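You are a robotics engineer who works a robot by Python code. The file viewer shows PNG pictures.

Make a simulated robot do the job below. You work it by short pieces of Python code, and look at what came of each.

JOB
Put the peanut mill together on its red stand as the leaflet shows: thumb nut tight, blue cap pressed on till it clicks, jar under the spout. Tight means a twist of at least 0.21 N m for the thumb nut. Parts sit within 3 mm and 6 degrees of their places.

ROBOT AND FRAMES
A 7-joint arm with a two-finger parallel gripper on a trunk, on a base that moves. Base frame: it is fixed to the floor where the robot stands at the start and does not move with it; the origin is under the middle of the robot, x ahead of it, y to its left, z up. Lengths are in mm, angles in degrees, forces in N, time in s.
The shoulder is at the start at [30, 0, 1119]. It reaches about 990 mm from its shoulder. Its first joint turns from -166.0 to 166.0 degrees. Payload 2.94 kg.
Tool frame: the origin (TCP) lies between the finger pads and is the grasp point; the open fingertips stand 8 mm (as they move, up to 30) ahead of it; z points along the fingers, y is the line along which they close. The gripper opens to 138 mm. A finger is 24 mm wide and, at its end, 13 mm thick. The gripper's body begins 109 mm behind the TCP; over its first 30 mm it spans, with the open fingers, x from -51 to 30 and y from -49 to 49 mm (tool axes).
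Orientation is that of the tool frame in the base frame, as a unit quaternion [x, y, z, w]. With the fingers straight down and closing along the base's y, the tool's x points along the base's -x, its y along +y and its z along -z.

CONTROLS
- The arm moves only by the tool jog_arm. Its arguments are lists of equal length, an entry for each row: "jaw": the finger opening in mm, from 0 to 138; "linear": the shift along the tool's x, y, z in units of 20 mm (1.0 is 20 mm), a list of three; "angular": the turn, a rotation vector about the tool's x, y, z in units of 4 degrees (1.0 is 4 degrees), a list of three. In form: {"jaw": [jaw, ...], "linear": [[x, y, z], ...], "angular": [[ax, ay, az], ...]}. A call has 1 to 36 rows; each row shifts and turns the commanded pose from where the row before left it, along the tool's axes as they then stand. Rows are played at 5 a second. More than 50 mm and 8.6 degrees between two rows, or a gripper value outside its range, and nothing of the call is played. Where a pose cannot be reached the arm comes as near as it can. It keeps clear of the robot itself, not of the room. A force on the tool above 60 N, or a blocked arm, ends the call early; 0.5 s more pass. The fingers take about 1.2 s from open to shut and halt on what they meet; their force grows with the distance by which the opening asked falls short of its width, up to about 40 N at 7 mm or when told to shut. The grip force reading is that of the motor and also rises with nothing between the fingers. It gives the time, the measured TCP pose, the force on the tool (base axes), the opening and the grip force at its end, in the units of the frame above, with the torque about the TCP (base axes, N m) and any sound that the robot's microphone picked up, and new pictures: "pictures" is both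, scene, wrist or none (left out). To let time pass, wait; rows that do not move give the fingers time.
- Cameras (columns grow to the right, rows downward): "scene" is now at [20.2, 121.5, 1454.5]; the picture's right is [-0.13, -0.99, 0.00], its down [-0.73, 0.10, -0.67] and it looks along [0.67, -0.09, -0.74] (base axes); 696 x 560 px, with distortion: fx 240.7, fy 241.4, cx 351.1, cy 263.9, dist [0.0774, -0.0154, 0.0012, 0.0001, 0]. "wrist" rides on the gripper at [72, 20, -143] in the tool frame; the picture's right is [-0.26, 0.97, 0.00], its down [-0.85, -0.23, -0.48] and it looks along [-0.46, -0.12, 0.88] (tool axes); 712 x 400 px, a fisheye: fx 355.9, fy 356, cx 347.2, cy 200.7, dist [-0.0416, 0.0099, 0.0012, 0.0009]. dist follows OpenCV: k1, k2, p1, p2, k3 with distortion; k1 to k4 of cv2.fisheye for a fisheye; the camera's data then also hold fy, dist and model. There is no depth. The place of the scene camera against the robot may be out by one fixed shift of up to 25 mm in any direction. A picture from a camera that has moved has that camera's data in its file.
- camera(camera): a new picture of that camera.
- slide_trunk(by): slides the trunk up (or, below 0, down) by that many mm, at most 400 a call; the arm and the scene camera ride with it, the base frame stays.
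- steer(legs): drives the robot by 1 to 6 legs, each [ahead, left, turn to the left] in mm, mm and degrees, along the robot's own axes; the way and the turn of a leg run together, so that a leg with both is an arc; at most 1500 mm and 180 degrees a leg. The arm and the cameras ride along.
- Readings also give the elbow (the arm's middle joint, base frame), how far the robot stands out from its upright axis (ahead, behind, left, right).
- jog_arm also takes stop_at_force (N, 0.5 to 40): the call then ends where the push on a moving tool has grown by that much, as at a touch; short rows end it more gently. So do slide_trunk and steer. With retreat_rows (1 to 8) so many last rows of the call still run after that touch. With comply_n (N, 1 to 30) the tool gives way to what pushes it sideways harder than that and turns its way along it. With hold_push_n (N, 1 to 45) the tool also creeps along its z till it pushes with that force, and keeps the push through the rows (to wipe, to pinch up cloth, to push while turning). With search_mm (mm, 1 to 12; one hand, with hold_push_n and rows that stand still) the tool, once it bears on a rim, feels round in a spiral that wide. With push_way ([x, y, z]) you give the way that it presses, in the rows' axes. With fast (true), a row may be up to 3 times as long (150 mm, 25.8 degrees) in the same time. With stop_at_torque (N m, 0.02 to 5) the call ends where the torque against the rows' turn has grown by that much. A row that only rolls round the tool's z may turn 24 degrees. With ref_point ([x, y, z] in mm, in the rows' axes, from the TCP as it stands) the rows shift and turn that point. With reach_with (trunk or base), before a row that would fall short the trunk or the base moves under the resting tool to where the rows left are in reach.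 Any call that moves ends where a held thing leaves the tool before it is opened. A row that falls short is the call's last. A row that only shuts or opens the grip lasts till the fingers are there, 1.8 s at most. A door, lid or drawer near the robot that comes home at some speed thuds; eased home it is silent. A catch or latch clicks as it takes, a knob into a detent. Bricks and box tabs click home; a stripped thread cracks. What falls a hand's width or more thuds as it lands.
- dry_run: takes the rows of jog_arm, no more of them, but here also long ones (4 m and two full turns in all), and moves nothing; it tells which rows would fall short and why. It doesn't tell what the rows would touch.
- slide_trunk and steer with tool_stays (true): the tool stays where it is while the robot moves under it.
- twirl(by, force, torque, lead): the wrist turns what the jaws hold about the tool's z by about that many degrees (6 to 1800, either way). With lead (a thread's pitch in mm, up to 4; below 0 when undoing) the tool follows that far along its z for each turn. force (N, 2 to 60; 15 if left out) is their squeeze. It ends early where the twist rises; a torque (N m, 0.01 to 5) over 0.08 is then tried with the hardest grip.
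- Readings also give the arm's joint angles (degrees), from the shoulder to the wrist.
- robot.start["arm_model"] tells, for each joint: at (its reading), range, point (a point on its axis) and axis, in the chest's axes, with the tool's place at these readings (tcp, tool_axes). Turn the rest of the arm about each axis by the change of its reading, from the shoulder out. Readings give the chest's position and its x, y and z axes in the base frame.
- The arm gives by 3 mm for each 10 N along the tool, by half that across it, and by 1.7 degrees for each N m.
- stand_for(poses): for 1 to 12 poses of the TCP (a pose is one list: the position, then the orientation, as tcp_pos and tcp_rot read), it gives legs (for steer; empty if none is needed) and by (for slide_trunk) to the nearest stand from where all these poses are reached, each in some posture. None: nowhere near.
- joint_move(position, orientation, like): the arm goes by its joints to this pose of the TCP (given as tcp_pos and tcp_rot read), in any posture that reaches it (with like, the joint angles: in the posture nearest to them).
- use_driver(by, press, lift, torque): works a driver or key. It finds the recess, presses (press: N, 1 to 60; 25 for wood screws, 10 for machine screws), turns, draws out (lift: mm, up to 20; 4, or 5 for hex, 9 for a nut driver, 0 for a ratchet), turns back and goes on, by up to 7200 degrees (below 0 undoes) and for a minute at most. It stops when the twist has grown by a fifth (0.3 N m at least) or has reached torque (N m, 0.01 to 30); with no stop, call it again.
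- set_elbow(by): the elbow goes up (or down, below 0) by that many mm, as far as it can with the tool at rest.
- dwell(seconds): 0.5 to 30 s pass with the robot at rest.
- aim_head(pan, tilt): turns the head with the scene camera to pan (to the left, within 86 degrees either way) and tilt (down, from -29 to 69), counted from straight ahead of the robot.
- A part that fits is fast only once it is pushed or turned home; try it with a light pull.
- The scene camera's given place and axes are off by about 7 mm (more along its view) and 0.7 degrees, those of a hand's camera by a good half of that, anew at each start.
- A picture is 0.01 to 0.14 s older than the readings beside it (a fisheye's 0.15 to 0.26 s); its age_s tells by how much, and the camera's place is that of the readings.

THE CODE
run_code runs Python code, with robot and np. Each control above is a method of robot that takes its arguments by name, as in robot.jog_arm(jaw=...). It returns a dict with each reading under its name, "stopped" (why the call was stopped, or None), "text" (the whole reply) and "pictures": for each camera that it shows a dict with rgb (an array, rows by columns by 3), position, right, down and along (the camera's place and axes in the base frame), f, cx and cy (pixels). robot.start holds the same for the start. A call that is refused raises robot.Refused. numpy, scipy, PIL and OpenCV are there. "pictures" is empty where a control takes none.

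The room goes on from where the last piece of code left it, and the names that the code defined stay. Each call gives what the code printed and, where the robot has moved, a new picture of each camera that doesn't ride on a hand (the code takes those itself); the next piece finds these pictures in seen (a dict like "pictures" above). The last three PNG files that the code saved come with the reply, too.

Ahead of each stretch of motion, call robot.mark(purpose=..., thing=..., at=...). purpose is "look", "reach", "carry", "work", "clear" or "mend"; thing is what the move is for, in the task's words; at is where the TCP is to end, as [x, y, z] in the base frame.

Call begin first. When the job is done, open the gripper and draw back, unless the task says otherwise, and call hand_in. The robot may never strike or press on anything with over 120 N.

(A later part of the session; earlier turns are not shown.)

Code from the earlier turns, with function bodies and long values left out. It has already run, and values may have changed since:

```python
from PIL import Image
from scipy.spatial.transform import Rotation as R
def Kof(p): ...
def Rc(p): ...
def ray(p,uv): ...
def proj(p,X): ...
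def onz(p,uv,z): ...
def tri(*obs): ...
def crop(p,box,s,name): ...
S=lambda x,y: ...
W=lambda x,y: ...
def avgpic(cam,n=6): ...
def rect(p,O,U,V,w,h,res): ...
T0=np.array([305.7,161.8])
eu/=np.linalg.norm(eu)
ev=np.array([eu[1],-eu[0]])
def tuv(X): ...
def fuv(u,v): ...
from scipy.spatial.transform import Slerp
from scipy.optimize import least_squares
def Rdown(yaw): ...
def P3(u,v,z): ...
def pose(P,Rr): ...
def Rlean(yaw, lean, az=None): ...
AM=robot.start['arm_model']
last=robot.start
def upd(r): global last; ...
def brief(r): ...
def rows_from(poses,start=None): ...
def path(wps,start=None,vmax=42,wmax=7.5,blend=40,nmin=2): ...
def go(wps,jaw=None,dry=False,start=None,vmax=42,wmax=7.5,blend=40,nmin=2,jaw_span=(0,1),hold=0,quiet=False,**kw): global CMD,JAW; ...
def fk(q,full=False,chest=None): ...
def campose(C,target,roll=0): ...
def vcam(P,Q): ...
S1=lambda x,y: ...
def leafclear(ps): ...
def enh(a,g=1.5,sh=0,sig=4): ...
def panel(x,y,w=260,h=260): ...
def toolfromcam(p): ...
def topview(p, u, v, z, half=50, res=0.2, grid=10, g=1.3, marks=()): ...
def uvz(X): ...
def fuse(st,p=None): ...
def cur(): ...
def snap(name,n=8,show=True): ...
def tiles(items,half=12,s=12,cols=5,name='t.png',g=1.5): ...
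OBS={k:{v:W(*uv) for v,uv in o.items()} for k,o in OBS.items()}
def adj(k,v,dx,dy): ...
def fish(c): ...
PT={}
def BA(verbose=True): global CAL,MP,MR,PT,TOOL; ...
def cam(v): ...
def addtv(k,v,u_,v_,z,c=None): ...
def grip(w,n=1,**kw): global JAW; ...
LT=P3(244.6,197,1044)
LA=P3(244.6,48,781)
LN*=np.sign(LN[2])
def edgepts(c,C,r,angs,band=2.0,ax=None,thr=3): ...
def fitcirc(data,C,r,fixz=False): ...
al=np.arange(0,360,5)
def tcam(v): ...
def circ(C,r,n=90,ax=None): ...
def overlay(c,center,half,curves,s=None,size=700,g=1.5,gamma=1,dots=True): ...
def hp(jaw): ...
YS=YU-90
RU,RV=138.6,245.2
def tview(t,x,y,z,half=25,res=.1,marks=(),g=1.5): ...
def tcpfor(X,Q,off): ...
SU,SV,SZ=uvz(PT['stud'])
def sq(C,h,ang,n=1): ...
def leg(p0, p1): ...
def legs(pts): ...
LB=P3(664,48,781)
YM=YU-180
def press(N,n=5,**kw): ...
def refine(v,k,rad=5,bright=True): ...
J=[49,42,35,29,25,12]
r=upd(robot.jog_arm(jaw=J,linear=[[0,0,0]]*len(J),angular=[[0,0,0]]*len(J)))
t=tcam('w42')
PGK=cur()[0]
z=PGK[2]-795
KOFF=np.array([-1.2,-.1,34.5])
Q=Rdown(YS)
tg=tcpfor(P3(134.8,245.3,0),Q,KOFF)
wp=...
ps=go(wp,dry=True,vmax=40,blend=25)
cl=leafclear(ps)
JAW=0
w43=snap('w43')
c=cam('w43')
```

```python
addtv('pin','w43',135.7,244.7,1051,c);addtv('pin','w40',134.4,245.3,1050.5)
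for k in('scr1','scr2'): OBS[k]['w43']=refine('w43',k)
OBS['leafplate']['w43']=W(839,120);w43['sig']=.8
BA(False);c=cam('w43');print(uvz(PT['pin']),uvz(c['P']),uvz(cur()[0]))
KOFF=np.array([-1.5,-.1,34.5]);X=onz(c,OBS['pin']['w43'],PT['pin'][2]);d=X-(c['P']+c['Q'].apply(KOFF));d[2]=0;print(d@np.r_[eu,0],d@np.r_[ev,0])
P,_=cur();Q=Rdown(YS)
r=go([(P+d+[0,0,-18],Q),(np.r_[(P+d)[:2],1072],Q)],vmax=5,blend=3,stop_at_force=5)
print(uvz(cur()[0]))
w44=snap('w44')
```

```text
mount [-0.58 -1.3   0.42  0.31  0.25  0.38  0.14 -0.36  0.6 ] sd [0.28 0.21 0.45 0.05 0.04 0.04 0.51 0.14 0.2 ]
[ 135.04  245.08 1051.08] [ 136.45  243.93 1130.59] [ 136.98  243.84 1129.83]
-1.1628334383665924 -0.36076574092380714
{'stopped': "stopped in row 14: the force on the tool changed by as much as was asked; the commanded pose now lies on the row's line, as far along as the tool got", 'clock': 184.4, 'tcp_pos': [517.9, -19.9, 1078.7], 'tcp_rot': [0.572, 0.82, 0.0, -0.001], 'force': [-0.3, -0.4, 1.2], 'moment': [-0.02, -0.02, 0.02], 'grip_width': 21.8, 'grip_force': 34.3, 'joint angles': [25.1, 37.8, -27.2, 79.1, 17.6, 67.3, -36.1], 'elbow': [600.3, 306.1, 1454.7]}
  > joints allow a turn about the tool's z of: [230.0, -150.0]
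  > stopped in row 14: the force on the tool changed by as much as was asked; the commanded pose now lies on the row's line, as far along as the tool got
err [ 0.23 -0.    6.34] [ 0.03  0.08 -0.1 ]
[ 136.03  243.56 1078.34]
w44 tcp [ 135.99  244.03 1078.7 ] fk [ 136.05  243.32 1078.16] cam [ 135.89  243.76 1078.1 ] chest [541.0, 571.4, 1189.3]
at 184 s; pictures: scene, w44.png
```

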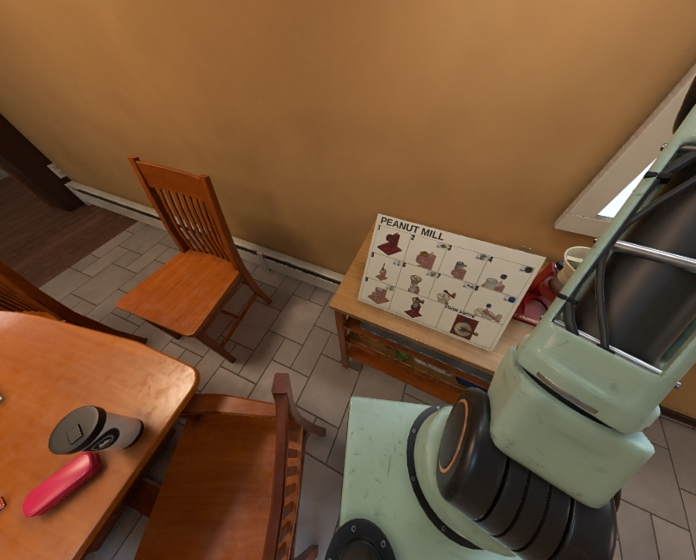

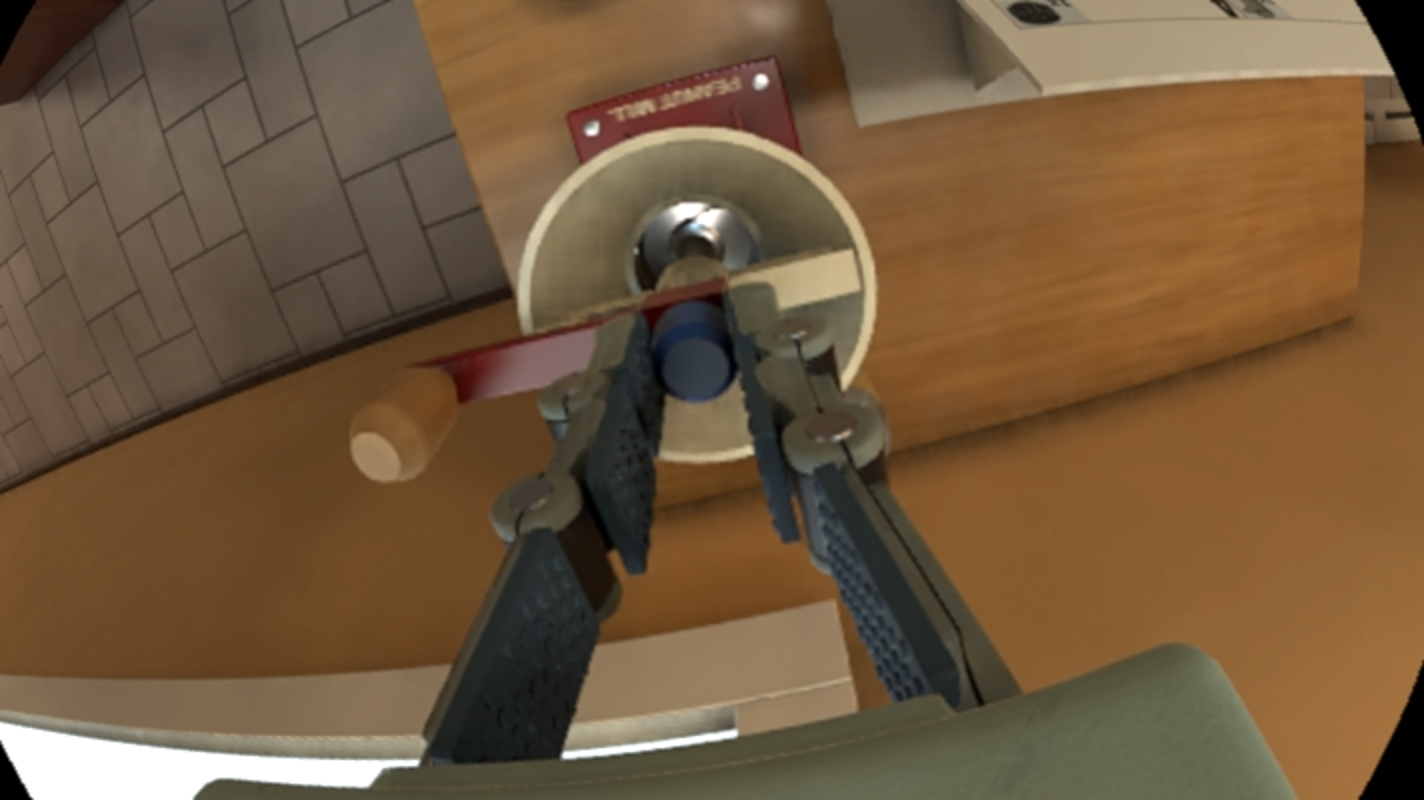

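```python
robot.mark(purpose='work',thing='blue cap',at=P3(RU,RV-1.5,1076).tolist())
Ls=[[0,1.5/20,0],[0,1.5/20,0]]+[[0,0,0]]*4
r=upd(robot.jog_arm(jaw=[0]*6,linear=Ls,angular=[[0,0,0]]*6,hold_push_n=20));print(r['text']);print(uvz(cur()[0]))
w45=snap('w45')
```

```text
clock: 185.8
tcp_pos: [519.1, -19.4, 1075.4]
tcp_rot: [0.572, 0.821, -0.007, 0.003]
force: [-0.6, -0.1, 19.8]
mean force: [-0.21, -0.34, 18.05]
moment: [0.03, 0.0, 0.01]
grip_width: 21.8
grip_force: 34.1
joint angles: [24.9, 37.6, -27.1, 79.9, 17.7, 66.0, -36.1]
elbow: [602.7, 309.2, 1456.4]
joints allow a turn about the tool's z of: [230.0, -180.0]
trunk travel left (down, up): [-409.0, 44.0]
robot x, y, heading: [542.0, 572.0, -51.6]
stands out: [502.0, 283.0, 283.0, 436.0]
chest position: [541.5, 573.3, 1188.9]
chest axes: [[0.6196, -0.7849, 0.0015], [0.7849, 0.6196, -0.0013], [0.0, 0.002, 1.0]]
head pan, tilt: [5.1, 52.0]
heard: snap
[ 137.63  243.68 1075.87]
w45 tcp [ 137.29  243.98 1075.4 ] fk [ 137.8   243.53 1076.1 ] cam [ 138.08  243.37 1075.91] chest [541.5, 573.3, 1188.9]
at 186 s; pictures: scene, w45.png
```

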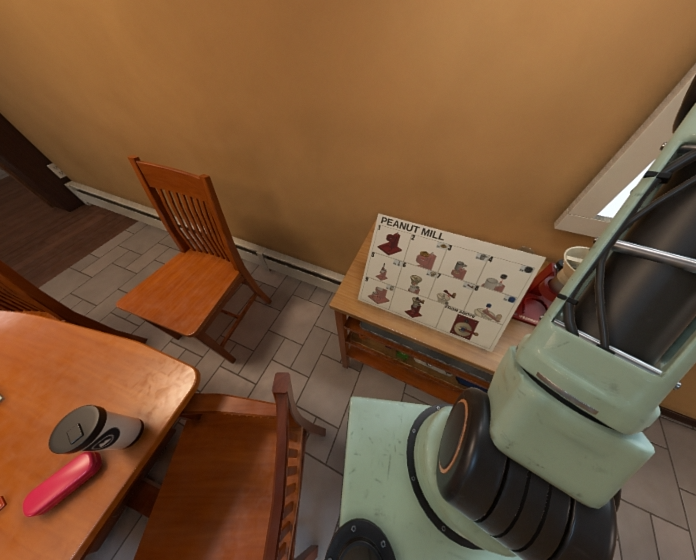

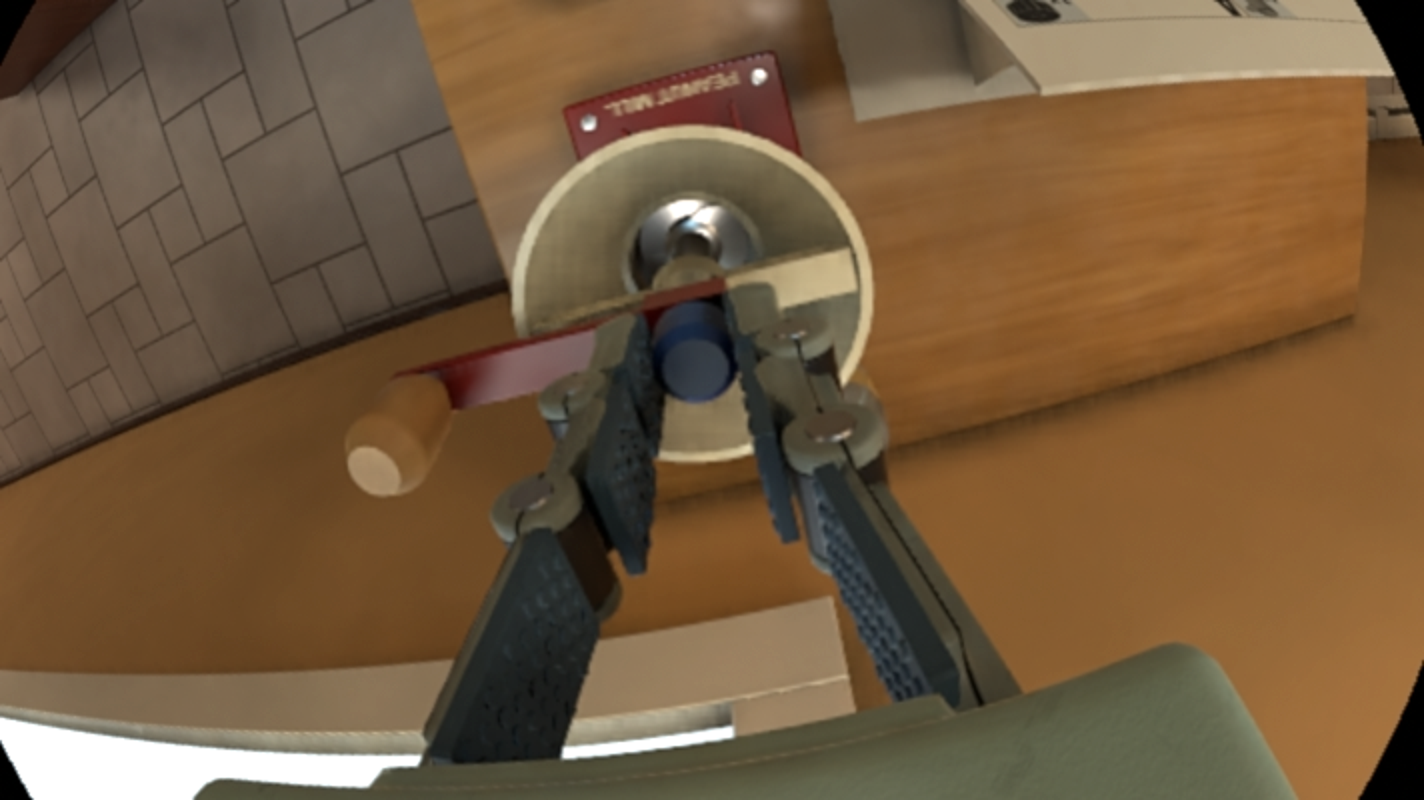

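```python
def step(x,y,z,n=2,hold=3):
    r=upd(robot.jog_arm(jaw=[JAW]*(n+hold),linear=[[x/20/n,y/20/n,z/20/n]]*n+[[0,0,0]]*hold,angular=[[0,0,0]]*(n+hold)));brief(r);print(uvz(cur()[0]));return r
r=step(0,1,-6.5)
```

```text
{'stopped': None, 'clock': 186.9, 'tcp_pos': [520.3, -19.0, 1075.9], 'tcp_rot': [0.572, 0.82, -0.005, 0.002], 'force': [-1.2, -1.3, 6.9], 'moment': [-0.08, 0.12, 0.03], 'grip_width': 21.8, 'grip_force': 34.7, 'joint angles': [24.7, 37.4, -27.1, 80.1, 17.4, 66.0, -35.8], 'elbow': [600.7, 309.0, 1457.0]}
  > mean force: [-1.14, -1.05, 7.22]
  > joints allow a turn about the tool's z of: [230.0, -180.0]
[ 138.19  243.51 1076.1 ]
at 187 s; pictures: scene
```

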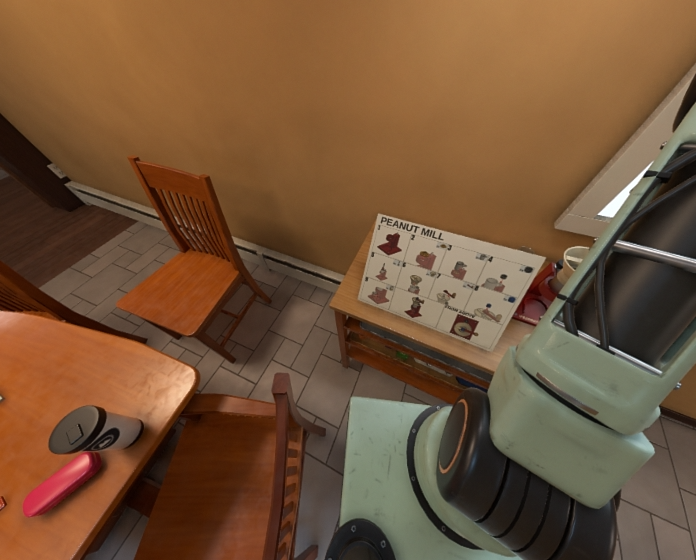

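```python
r=step(0,-.5,-5.8)
w46=snap('w46')
```

```text
{'stopped': None, 'clock': 188.0, 'tcp_pos': [520.8, -18.7, 1075.9], 'tcp_rot': [0.572, 0.82, -0.002, 0.0], 'force': [-0.3, -1.2, -2.5], 'moment': [-0.03, 0.08, -0.01], 'grip_width': 21.8, 'grip_force': 34.5, 'joint angles': [24.8, 37.4, -27.0, 80.0, 17.4, 66.4, -35.7], 'elbow': [600.7, 309.0, 1457.0]}
  > mean force: [-0.19, -0.92, -2.63]
  > joints allow a turn about the tool's z of: [230.0, -180.0]
[ 139.62  243.57 1076.07]
w46 tcp [ 139.12  243.91 1075.9 ] fk [ 139.86  243.4  1076.16] cam [ 139.46  242.96 1076.01] chest [542.2, 571.5, 1189.2]
at 188 s; pictures: scene, w46.png
```

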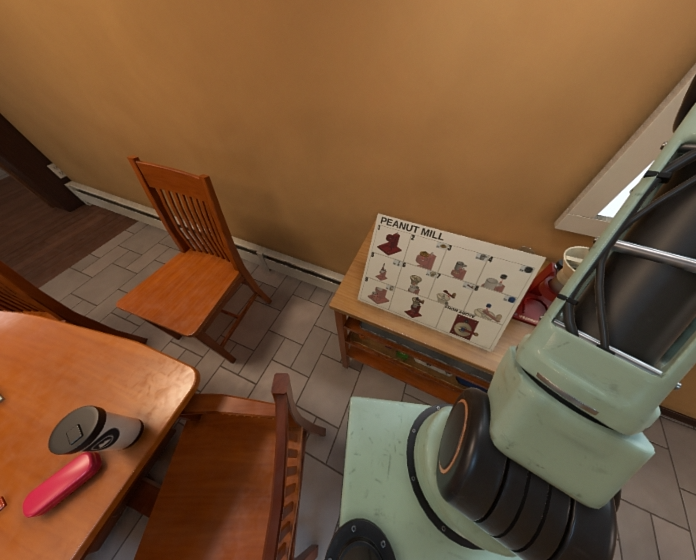

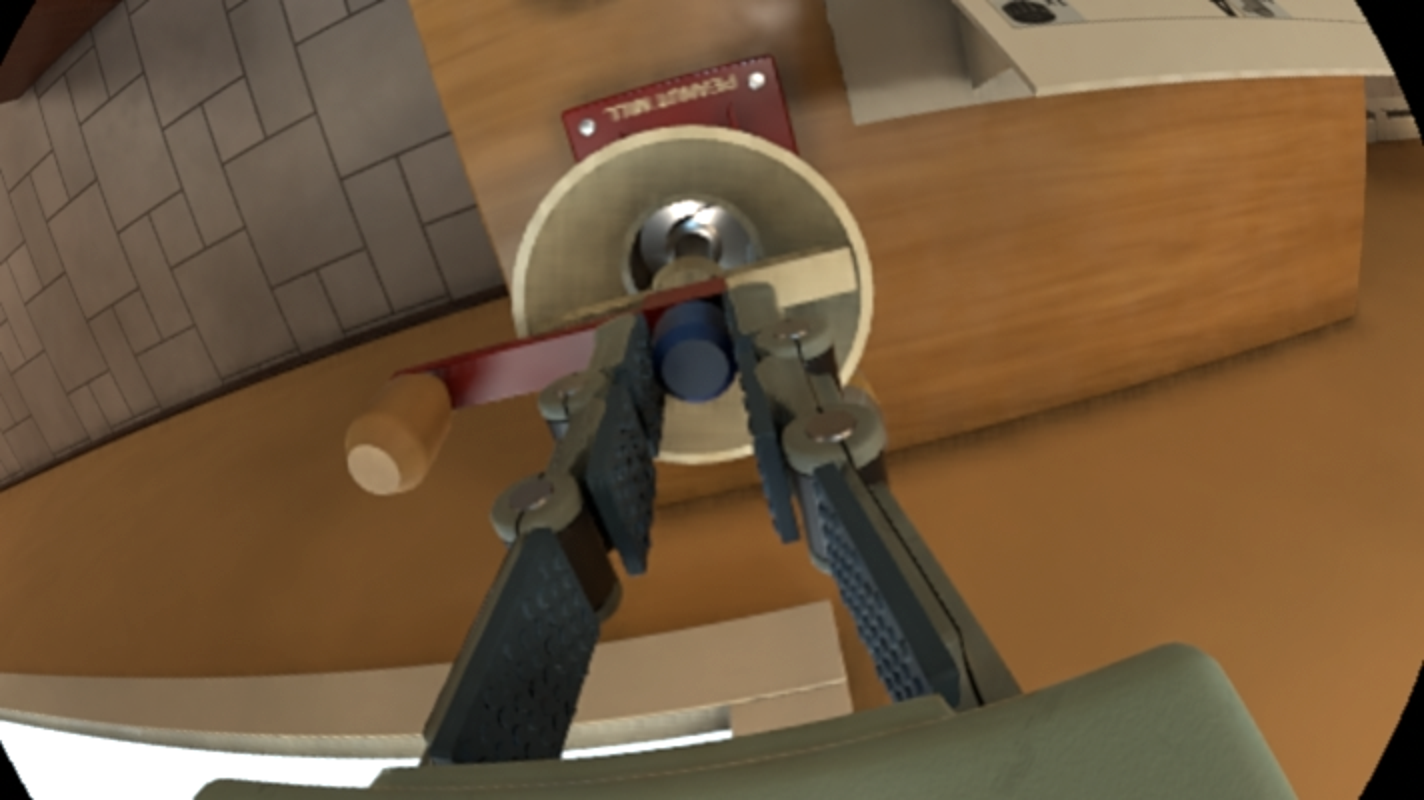

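```python
robot.mark(purpose='clear',thing='blue cap',at=P3(140,235,1140).tolist())
r=upd(robot.jog_arm(jaw=[0,36],linear=[[0,0,1.3/20],[0,0,0]],angular=[[0,0,0]]*2));JAW=36
P,Q=cur()
go([(P+[0,0,40],Rdown(YS)),(P3(142,235,1140),Rdown(YS))],vmax=30,blend=10)
w47=snap('w47')
for k in('scr1','scr2'): OBS[k]['w47']=refine('w47',k)
w47['sig']=.8;BA(False);c=cam('w47')
C=P3(138,245,1021.4);X,rr,e=fitcirc([(c,edgepts(c,C,54.1,np.arange(190,380,4),band=2))],C,54,True);print('hopper',tuv(X),rr,e)
Image.fromarray(np.hstack([topview(c,RU,RV,1059.5,20,.057,5,g=1.3,marks=[(RU,RV,8)])[:700,:700],topview(c,RU-40,RV,1039,63,.18,g=1.3)[:700,:700]])).save('a.png')
X,e=tri(*[(cam(v),W(*uv)) for v,uv in dict(w3=(458,293),w4=(254,88),w5=(80,118),w21=(971,358),w7=(382,448),w8=(339,510)).items()]);print('jar mouth',uvz(X),e);j=uvz(X)
cv=[circ(P3(j[0],j[1],j[2]),25,40),circ(P3(j[0],j[1],778),28,40),circ(P3(j[0],j[1],825),28,40)]
Image.fromarray(np.vstack([np.hstack([overlay(cam(v),P3(j[0],j[1],812),h,cv,size=500,g=1.3,gamma=.8) for v,h in vv]) for vv in ((('w4',60),('w5',75),('w21',55)),(('w30',40),('w28',35),('w8',50)))])).save('b.png')
```

```text
{'stopped': None, 'clock': 190.1, 'tcp_pos': [521.0, -10.7, 1138.8], 'tcp_rot': [0.568, 0.823, 0.001, 0.001], 'force': [0.2, -0.5, 0.7], 'moment': [0.0, 0.01, 0.03], 'grip_width': 35.4, 'grip_force': 0.0, 'joint angles': [24.8, 33.3, -27.6, 75.8, 15.5, 74.6, -35.0], 'elbow': [597.2, 326.3, 1474.4]}
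  > joints allow a turn about the tool's z of: [230.0, -150.0]
err [ 1.05 -0.79 -0.51] [ 0.03 -0.19  0.4 ]
w47 tcp [ 142.09  236.48 1138.8 ] fk [ 143.02  235.91 1139.83] cam [ 141.1   234.59 1140.32] chest [542.3, 571.7, 1189.2]
mount [-0.57 -1.28  0.44  0.31  0.24  0.38  0.13 -0.36  0.6 ] sd [0.27 0.2  0.45 0.05 0.04 0.04 0.51 0.14 0.2 ]
hopper [138.72 244.02] 54.583271312271684 0.05232809526524207
jar mouth [190.67 418.34 846.61] [0.28 1.86 0.82 1.2  1.9  1.21]
at 190 s; pictures: scene, w47.png, a.png, b.png
```

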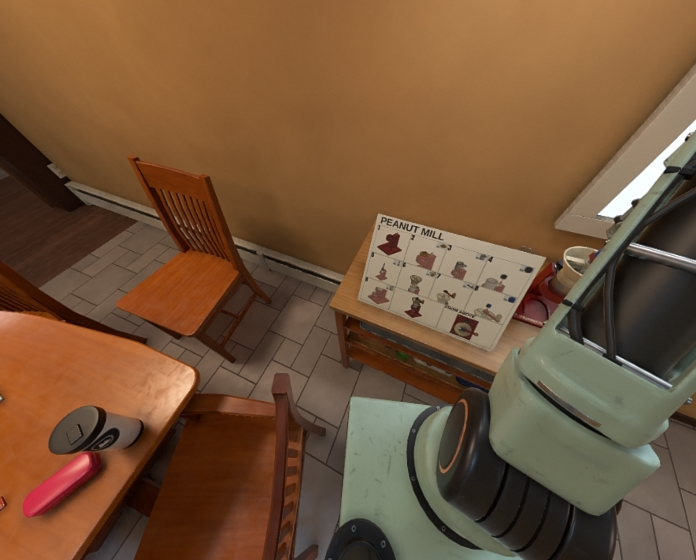

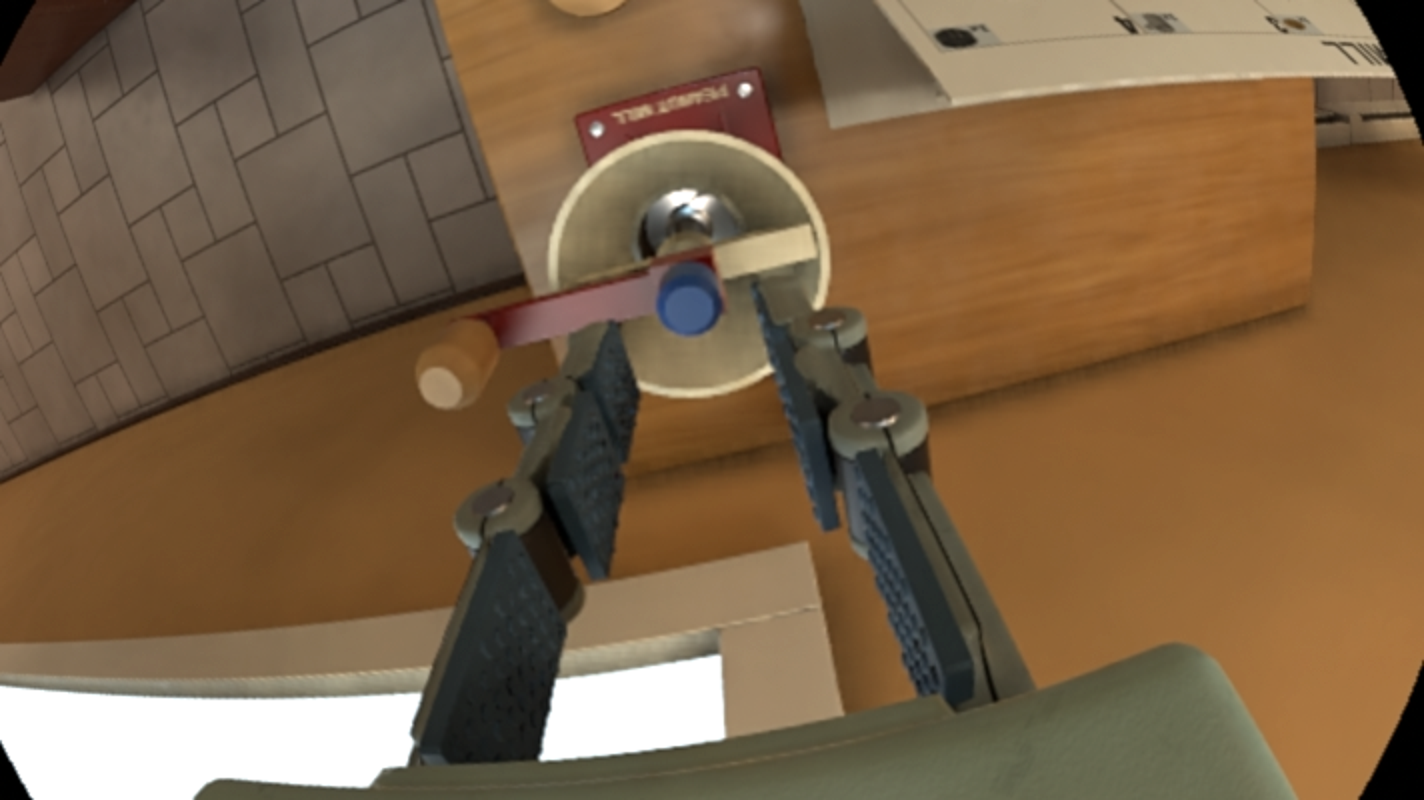

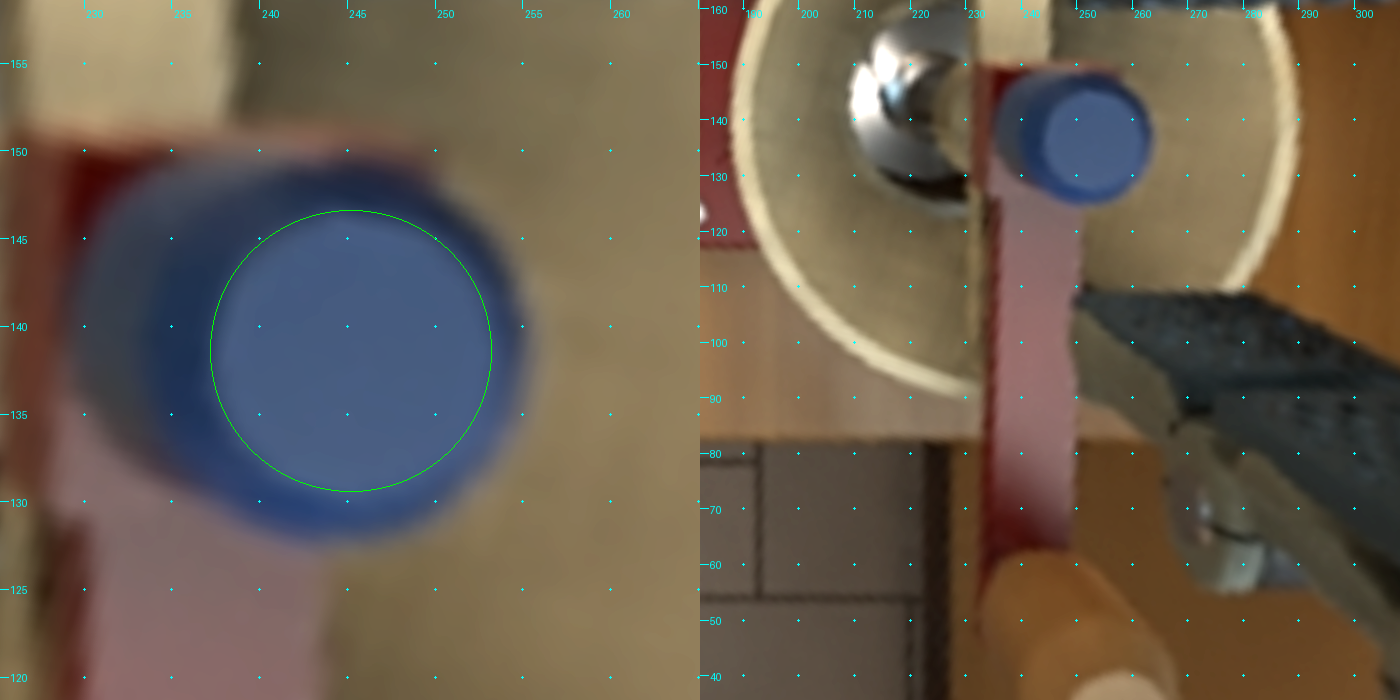

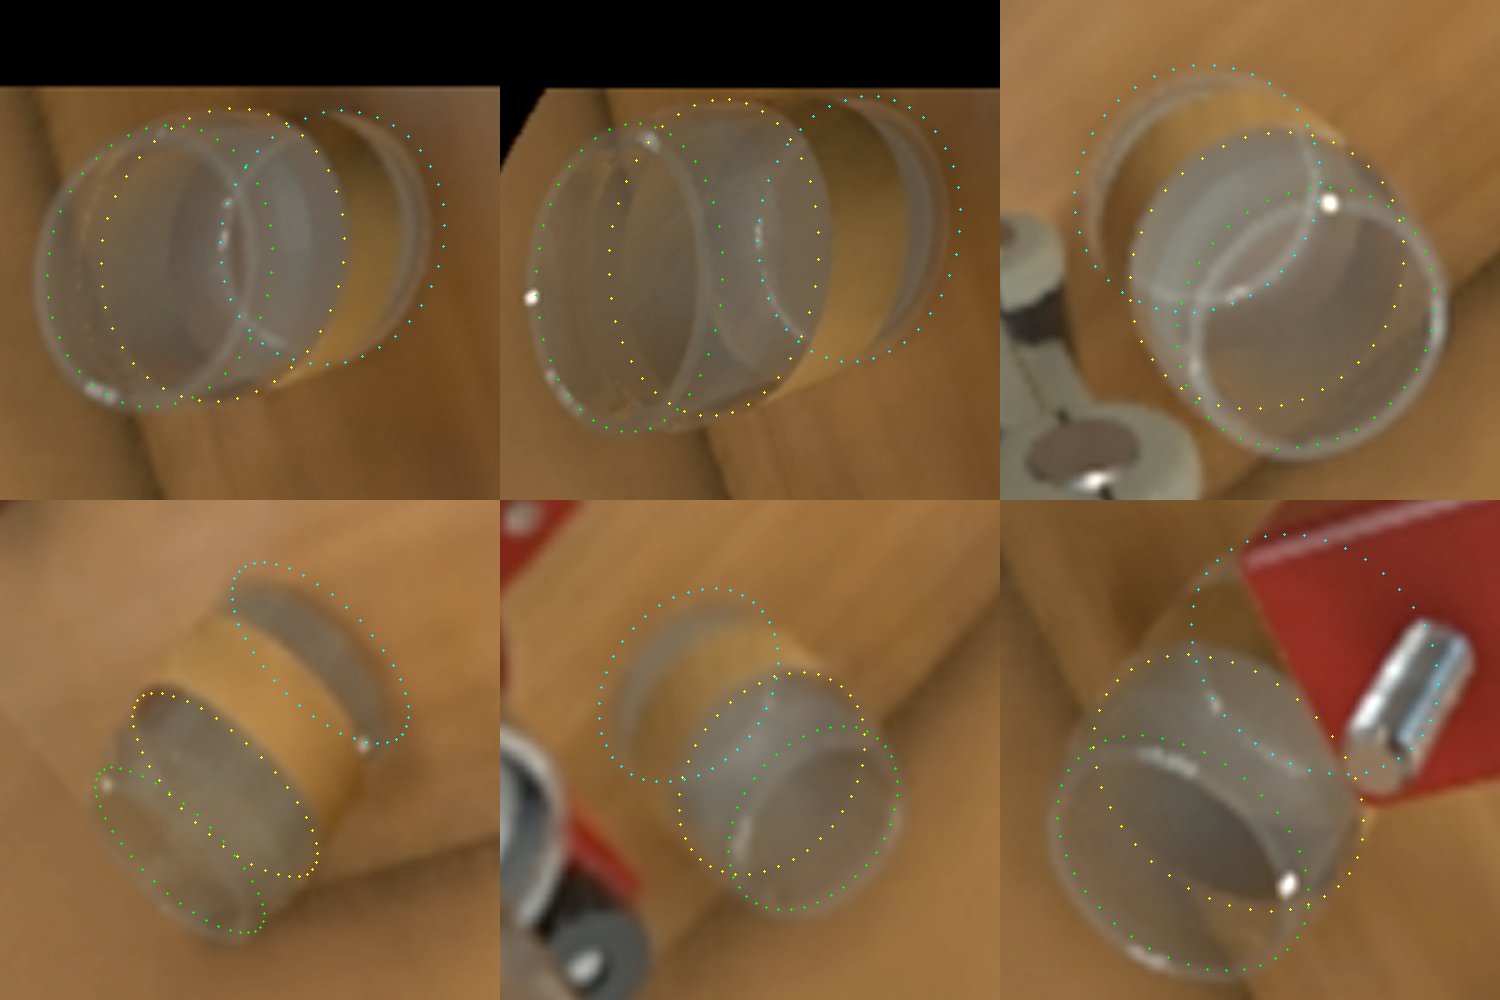

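```python
C=P3(190.7,421.2,847.5)
for it in range(2):
    data=[(cam(v),edgepts(cam(v),C,25,al,band=1.2,thr=1)) for v in('w3','w4','w5','w8','w21','w20','w7')]
    C,rr,e=fitcirc(data,C,25);print('mouth',uvz(C),rr,e)
j=uvz(C)
for z0 in(820,790):
    C=P3(j[0],j[1],z0)
    for it in range(3):
        data=[]
        for v in('w4','w5','w6','w21','w30','w31'):
            dd=tuv(cam(v)['position'])-j[:2];a0=np.degrees(np.arctan2(dd[1],dd[0]));data.append((cam(v),edgepts(cam(v),C,28,a0+np.arange(-65,66,4),band=2.5,thr=1)))
        data=[d for d in data if len(d[1])>3];C,rr,e=fitcirc(data,C,28)
    print('label',uvz(C),rr,e)
C=P3(RU,RV,865);data=[(cam(v),edgepts(cam(v),C,10,al,band=2.5)) for v in('w1','w3')];X,rr,e=fitcirc(data,C,10);print('spout',uvz(X),rr,e)
C=P3(RU,RV,880);data=[(cam(v),edgepts(cam(v),C,37.2,aa,band=2.5,thr=1)) for v,aa in dict(w8=np.arange(150,250,4),w7=np.arange(150,250,4),w2=np.arange(250,340,4),w14=np.arange(230,330,4),w19=np.arange(-30,60,4)).items()];X,rr,e=fitcirc(data,C,37.2);print('ring bottom',uvz(X),rr,e)
for n,obs in [('base corner FR top',dict(w14=(514,136),w8=(801,45),w2=(76,211))),('base corner FL top',dict(w14=(804,55),w15=(809,421),w19=(402,294))),('rail R top',dict(w14=(595,165),w8=(763,141),w2=(114,249))),('rail L top',dict(w14=(747,120),w15=(735,510),w22=(740,462)))]:
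    X,e=tri(*[(cam(v),W(*a_)) for v,a_ in obs.items()]);print(n,uvz(X),e)
Image.fromarray(np.hstack([topview(cam(v),138,240,796,70,.2,g=1.8,marks=[(RU,RV,28)]) for v in('w15','w2')])).save('a.png')
```

```text
mouth [190.82 420.08 848.77] 25.050367717663928 0.3278466927998629
mouth [190.77 419.63 849.31] 25.096365959463434 0.3374342496152565
label [190.52 419.25 822.67] 28.492383351100155 0.2692475724747325
label [191.59 417.   786.72] 27.43799915483146 0.552876679081546
spout [138.77 245.13 870.69] 9.840837412813991 0.16010903251507536
ring bottom [138.33 245.19 881.37] 36.76841774536929 0.16948173658748544
base corner FR top [ 74.13 184.55 789.08] [0.31 0.99 1.19]
base corner FL top [203.64 184.63 787.74] [0.17 0.1  0.16]
rail R top [106.08 207.97 797.95] [0.66 0.51 0.17]
rail L top [171.37 206.52 799.17] [0.64 0.45 1.03]
at 190 s; pictures: a.png
```

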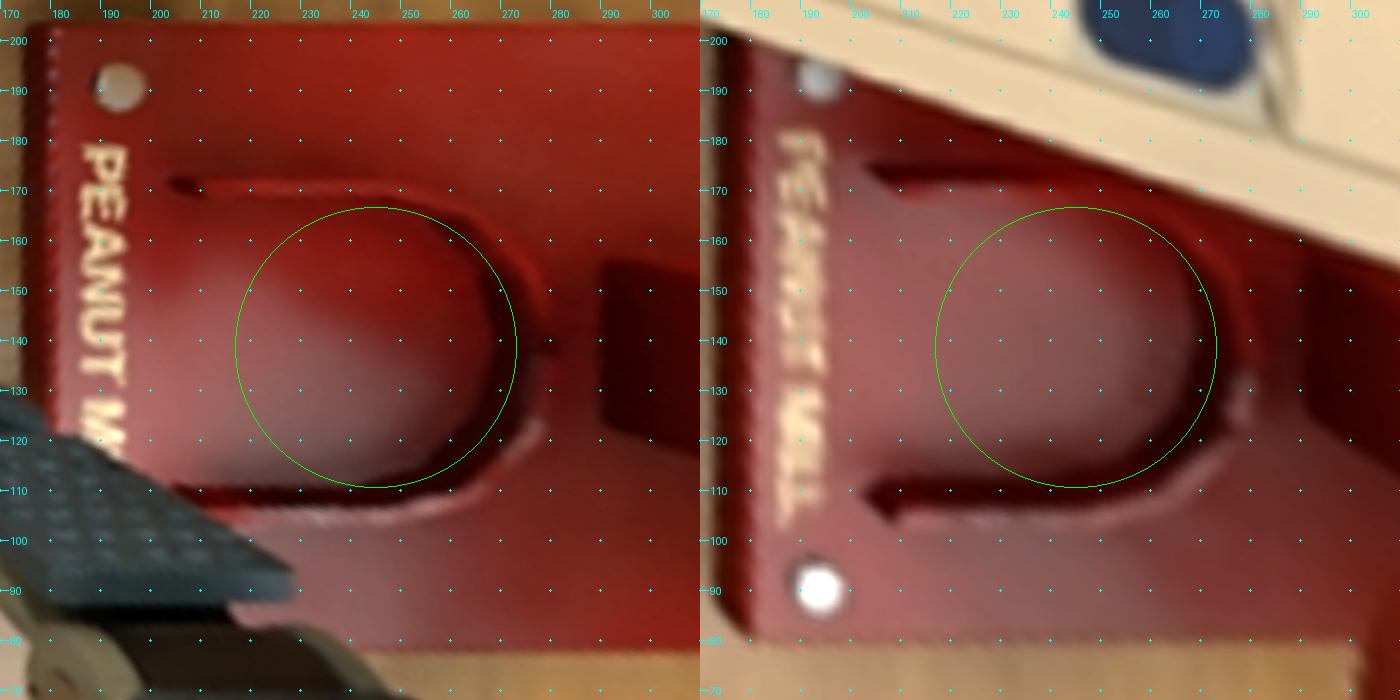

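```python
RNG=np.array(AM['range'])
def ik(P,Q,q3,chest,q0):
    def f(q):
        a,b=fk(q,chest=chest);return np.r_[a-P,np.degrees((b*Q.inv()).as_rotvec())*3,(q[2]-q3)*.5]
    s=least_squares(f,np.clip(q0,RNG[:,0]+1,RNG[:,1]-1),bounds=(RNG[:,0],RNG[:,1]));return s.x,np.linalg.norm(s.fun[:6])
def leafdist(X):
    Uu=(LB-LA);lu=np.linalg.norm(Uu);Uu=Uu/lu;Vv=np.cross(LN,Uu);Vv*=np.sign(Vv[2]);lv=(LT-LA)@Vv+2
    X=np.atleast_2d(X)-LA;a=X@Uu;b=X@Vv;c=X@LN;return np.sqrt((a-np.clip(a,0,lu))**2+(b-np.clip(b,0,lv))**2+c**2)
def handpts(jaw):
    k=jaw/2;pts=[]
    for z in np.arange(30,-110,-7.):
        yo=np.interp(-z,[-30,-12,5,52,70,109],[k+13,k+16,k+21,k+23,k+20,45]);yi=np.interp(-z,[-30,52,109],[k,k,15])
        for x in(-14,14) if z<10 else(-12,12):
            for s in(-1,1): pts+=[[x,s*yo,z],[x,s*yi,z]]
    for z in np.arange(-109,-185,-15.):
        pts+=[[x,y,z] for x in(-51,30) for y in np.linspace(-49,49,9)]+[[x,y,z] for x in(-30,-10,10) for y in(-49,49)]
    for z in np.arange(-195,-320,-20.): pts+=list(circ([0,0,z],50,12))
    pts+=[[x,y,z] for x in(50,75,100) for y in(-5,20,50) for z in(-120,-145,-175)]
    return np.array(pts)
def obst(X):
    X=np.atleast_2d(X);u=(X[:,:2]-T0)@eu;v=(X[:,:2]-T0)@ev;z=X[:,2]
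    def box(u0,u1,v0,v1,z0,z1): return np.sqrt((u-np.clip(u,u0,u1))**2+(v-np.clip(v,v0,v1))**2+(z-np.clip(z,z0,z1))**2).min()
    def cyl(uc,vc,r,z0,z1): return np.hypot(np.maximum(np.hypot(u-uc,v-vc)-r,0),z-np.clip(z,z0,z1)).min()
    return dict(leaf=min(leafdist(X).min(),*[box(us-4,us+4,48+(zz-781)*.567,228-(zz-781)*.25,zz,zz+20) for us in(322,590) for zz in range(781,1000,20)]),wall=(484-v).min(),frame=box(-900,158,457,490,939,2000),table=box(0,748,-3,482,700,777),base=box(74,204,184,345,777,790),rail=box(104,173,206,280,777,798),post=box(122,155,280,333,777,936),ring=cyl(RU,RV,37.5,881,909),barrel=cyl(RU,RV,32,909,975),hopper=min(cyl(RU,RV,32+(zz+5-975)*.49,zz,zz+5) for zz in range(975,1020,5)),crank=min(box(38,150,234,257,1022,1061),cyl(50,245,13,1030,1078)),holder=cyl(113,85.5,35,777,795))
def clear(ps,pts):
    ds=[obst(P+Q.apply(pts)) for P,Q in ps];return {k:int(min(d[k] for d in ds)) for k in ds[0]}
JU,JV=190.7,419.5;GZ=33;GOFF=np.array([0,0,14.])
def jarpose(u,v,zb,az,L): Q=Rlean(az,L);return tcpfor(P3(u,v,zb+GZ),Q,GOFF),Q
for L in(42,47):
    print('L',L,'place',clear([jarpose(RU,RV,791,YS,L)],handpts(60)))
    for a_ in(10,20):
        P,Q=jarpose(JU,JV,777,YM+a_,L);print(' a',a_,clear([(P,Q)],handpts(72)))
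        for dz in(0,40):
            ch=(np.array(last['chest position'])+[0,0,dz],np.array(last['chest axes']).T)
            for q3 in(-45,-20,0,20,45):
                q,e=ik(P,Q,q3,ch,[15,80,q3,45,-40,60,30]);pts=fk(q,True,ch)[2];seg=pts[4]+np.linspace(-.4,1,40)[:,None]*(pts[5]-pts[4])
                print('   ',dz,q.round(),round(e,1),'forearm axis to leaflet',leafdist(seg).min().round())
```

```text
L 42 place {'leaf': 56, 'wall': 219, 'frame': 225, 'table': 27, 'base': 14, 'rail': 6, 'post': 20, 'ring': 5, 'barrel': 12, 'hopper': 24, 'crank': 73, 'holder': 61}
 a 10 {'leaf': 135, 'wall': 8, 'frame': 83, 'table': 13, 'base': 24, 'rail': 86, 'post': 40, 'ring': 95, 'barrel': 109, 'hopper': 117, 'crank': 154, 'holder': 254}
    0 [  1.  88. -45.  46.   4.  50.  91.] 0.0 forearm axis to leaflet 75.0
    0 [ 10.  83. -20.  46. -28.  52. 104.] 0.0 forearm axis to leaflet 92.0
    0 [ 17.  82.  -0.  46. -52.  57. 111.] 0.0 forearm axis to leaflet 96.0
    0 [ 25.  83.  20.  46. -73.  65. 116.] 0.0 forearm axis to leaflet 92.0
    0 [ 34.  88.  45.  46. -97.  75. 117.] 0.0 forearm axis to leaflet 76.0
    40 [  3.  94. -45.  39.   4.  51.  94.] 0.0 forearm axis to leaflet 77.0
    40 [ 11.  89. -20.  39. -28.  53. 105.] 0.0 forearm axis to leaflet 92.0
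    40 [ 17.  88.  -0.  39. -52.  57. 111.] 0.0 forearm axis to leaflet 96.0
    40 [ 24.  89.  20.  39. -73.  64. 115.] 0.0 forearm axis to leaflet 92.0
    40 [ 32.  94.  45.  39. -99.  73. 116.] 0.0 forearm axis to leaflet 78.0
 a 20 {'leaf': 98, 'wall': 11, 'frame': 88, 'table': 13, 'base': 24, 'rail': 82, 'post': 37, 'ring': 88, 'barrel': 101, 'hopper': 103, 'crank': 141, 'holder': 249}
    0 [ -3.  84. -45.  60.   5.  35.  82.] 0.0 forearm axis to leaflet 75.0
    0 [  8.  77. -20.  60. -35.  39. 104.] 0.0 forearm axis to leaflet 91.0
    0 [ 18.  75.  -0.  60. -60.  46. 114.] 0.0 forearm axis to leaflet 94.0
    0 [ 28.  77.  20.  60. -80.  56. 118.] 0.0 forearm axis to leaflet 91.0
    0 [  39.   84.   45.   60. -103.   69.  118.] 0.0 forearm axis to leaflet 75.0
    40 [ -2.  89. -45.  55.   5.  35.  85.] 0.0 forearm axis to leaflet 77.0
    40 [  9.  83. -20.  55. -35.  39. 105.] 0.0 forearm axis to leaflet 93.0
    40 [ 18.  81.  -0.  55. -61.  46. 115.] 0.0 forearm axis to leaflet 97.0
    40 [ 28.  83.  20.  55. -82.  55. 119.] 0.0 forearm axis to leaflet 93.0
    40 [  38.   89.   45.   55. -106.   68.  118.] 0.0 forearm axis to leaflet 77.0
L 47 place {'leaf': 56, 'wall': 218, 'frame': 224, 'table': 27, 'base': 14, 'rail': 6, 'post': 20, 'ring': 10, 'barrel': 23, 'hopper': 36, 'crank': 86, 'holder': 47}
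 a 10 {'leaf': 131, 'wall': 9, 'frame': 94, 'table': 13, 'base': 24, 'rail': 86, 'post': 41, 'ring': 97, 'barrel': 112, 'hopper': 124, 'crank': 162, 'holder': 254}
    0 [ -0.  90. -45.  45.  -2.  51.  97.] 0.0 forearm axis to leaflet 61.0
    0 [  8.  85. -20.  45. -34.  54. 109.] 0.0 forearm axis to leaflet 79.0
    0 [ 16.  84.  -0.  45. -57.  60. 116.] 0.0 forearm axis to leaflet 83.0
    0 [ 24.  85.  20.  45. -78.  67. 119.] 0.0 forearm axis to leaflet 80.0
    0 [  32.   90.   45.   45. -102.   77.  119.] 0.0 forearm axis to leaflet 63.0
    40 [  2.  96. -45.  37.  -2.  53. 100.] 0.0 forearm axis to leaflet 62.0
    40 [  9.  92. -20.  37. -34.  55. 110.] 0.0 forearm axis to leaflet 77.0
    40 [ 16.  90.  -0.  37. -57.  60. 115.] 0.0 forearm axis to leaflet 81.0
    40 [ 23.  92.  20.  37. -78.  66. 118.] 0.0 forearm axis to leaflet 78.0
    40 [  30.   96.   45.   37. -103.   75.  118.] 0.0 forearm axis to leaflet 64.0
 a 20 {'leaf': 94, 'wall': 11, 'frame': 99, 'table': 13, 'base': 24, 'rail': 81, 'post': 37, 'ring': 89, 'barrel': 103, 'hopper': 112, 'crank': 149, 'holder': 249}
    0 [ -5.  86. -45.  60.  -4.  35.  92.] 0.0 forearm axis to leaflet 60.0
    0 [  7.  79. -20.  60. -43.  40. 112.] 0.0 forearm axis to leaflet 78.0
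    0 [ 17.  77.  -0.  60. -67.  49. 121.] 0.0 forearm axis to leaflet 82.0
    0 [ 27.  79.  20.  60. -86.  59. 124.] 0.0 forearm axis to leaflet 79.0
    0 [  38.   86.   45.   60. -109.   72.  122.] 0.0 forearm axis to leaflet 62.0
    40 [ -3.  91. -45.  55.  -3.  35.  95.] 0.0 forearm axis to leaflet 62.0
    40 [  7.  84. -20.  55. -43.  40. 114.] 0.0 forearm axis to leaflet 80.0
    40 [ 17.  83.  -0.  55. -68.  48. 122.] 0.0 forearm axis to leaflet 84.0
    40 [ 26.  84.  20.  55. -88.  58. 124.] 0.0 forearm axis to leaflet 80.0
    40 [  37.   91.   45.   55. -111.   71.  122.] 0.0 forearm axis to leaflet 64.0
at 190 s; pictures: none, as the robot has not moved
```

```python
GOFF=np.array([0,0,16.]);LJ=42;AZ=YM+15
PJ,QJ=jarpose(JU,JV,777,AZ,LJ);pre=PJ+QJ.apply([0,0,-85]);print(uvz(PJ),uvz(pre))
sl=Slerp([0,1],R.concatenate([Rdown(YS),QJ]))
wp=[(P3(225,325,1135),sl(.35)),(P3(275,392,1010),sl(.9)),(PJ+QJ.apply([0,0,-125]),QJ),(pre,QJ)]
ps=go(wp,dry=True,vmax=34,blend=30);print(clear(ps,handpts(74)))
def forearm(ps,q3s=(-45,-20,10)):
    ch=(np.array(last['chest position']),np.array(last['chest axes']).T)
    for q3 in q3s:
        q=np.array(last['joint angles']);out=[]
        for P,Q in ps:
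            q,e=ik(P,Q,q3,ch,q);pts=fk(q,True,ch)[2];out.append(int(leafdist(pts[4]+np.linspace(-.4,1,40)[:,None]*(pts[5]-pts[4])).min()))
        print(q3,out,q.round())
forearm(ps)
```

```text
[201.04 416.73 821.89] [255.98 402.01 885.06]
16 rows: every row is in reach
{'leaf': 85, 'wall': 24, 'frame': 105, 'table': 77, 'base': 71, 'rail': 112, 'post': 66, 'ring': 101, 'barrel': 100, 'hopper': 57, 'crank': 47, 'holder': 267}
-45 [379, 373, 366, 362, 354, 333, 309, 284, 261, 240, 217, 189, 160, 135, 123, 119] [ -9.  77. -45.  64.   2.  44.  88.]
-20 [379, 373, 366, 362, 354, 333, 309, 284, 261, 241, 220, 195, 168, 146, 135, 131] [  2.  70. -20.  64. -32.  48. 106.]
10 [379, 373, 366, 362, 354, 333, 309, 284, 261, 241, 221, 196, 170, 149, 138, 135] [ 18.  68.  10.  64. -63.  59. 118.]
at 190 s; pictures: scene
```

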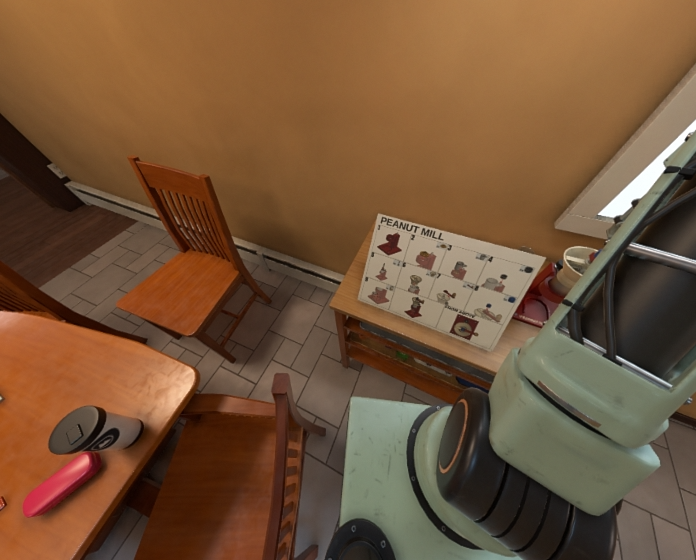

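```python
robot.mark(purpose='reach',thing='jar',at=PJ.tolist())
go(wp,jaw=72,vmax=34,blend=30)
w48=snap('w48');c=cam('w48')
cv=[circ(P3(JU,JV,849),25,40),circ(P3(JU,JV,777),27,40),circ(P3(JU,JV,822.7),28.5,40)]
cv2_=[circ(P3(RU,RV,870),11,30),circ(P3(RU,RV,881),37.2,50),circ(P3(RU,RV,947),31,50),circ(P3(SU,SV,915),14,30)]
Image.fromarray(np.hstack([overlay(c,P3(JU,JV,812),80,cv,size=700,g=1.3,gamma=.8),overlay(c,P3(RU,RV+25,900),85,cv2_,size=700,g=1.3,gamma=.8)])).save('b.png')
print('wall foot',[uvz(onz(cam('w11'),W(*uv),777)) for uv in((482,20),(480,150),(481,300))])
```

```text
{'stopped': None, 'clock': 193.8, 'tcp_pos': [683.1, -126.2, 884.5], 'tcp_rot': [0.889, 0.281, -0.344, 0.106], 'force': [0.6, -0.5, -0.5], 'moment': [0.03, -0.01, 0.0], 'grip_width': 71.7, 'grip_force': 0.1, 'joint angles': [-12.6, 81.0, -54.6, 63.2, 16.0, 45.8, 80.5], 'elbow': [819.5, 300.1, 1227.3]}
  > joints allow a turn about the tool's z of: [110.0, -290.0]
err [-2.76 -0.03 -0.9 ] [ 0.1   0.38 -0.27]
w48 tcp [254.05 401.04 884.5 ] fk [253.04 401.1  883.99] cam [254.1  400.6  883.55] chest [540.8, 571.2, 1189.0]
wall foot [array([234.64, 480.64, 777.  ]), array([286.01, 480.09, 777.  ]), array([347.9 , 480.84, 777.  ])]
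at 194 s; pictures: scene, w48.png, b.png
```

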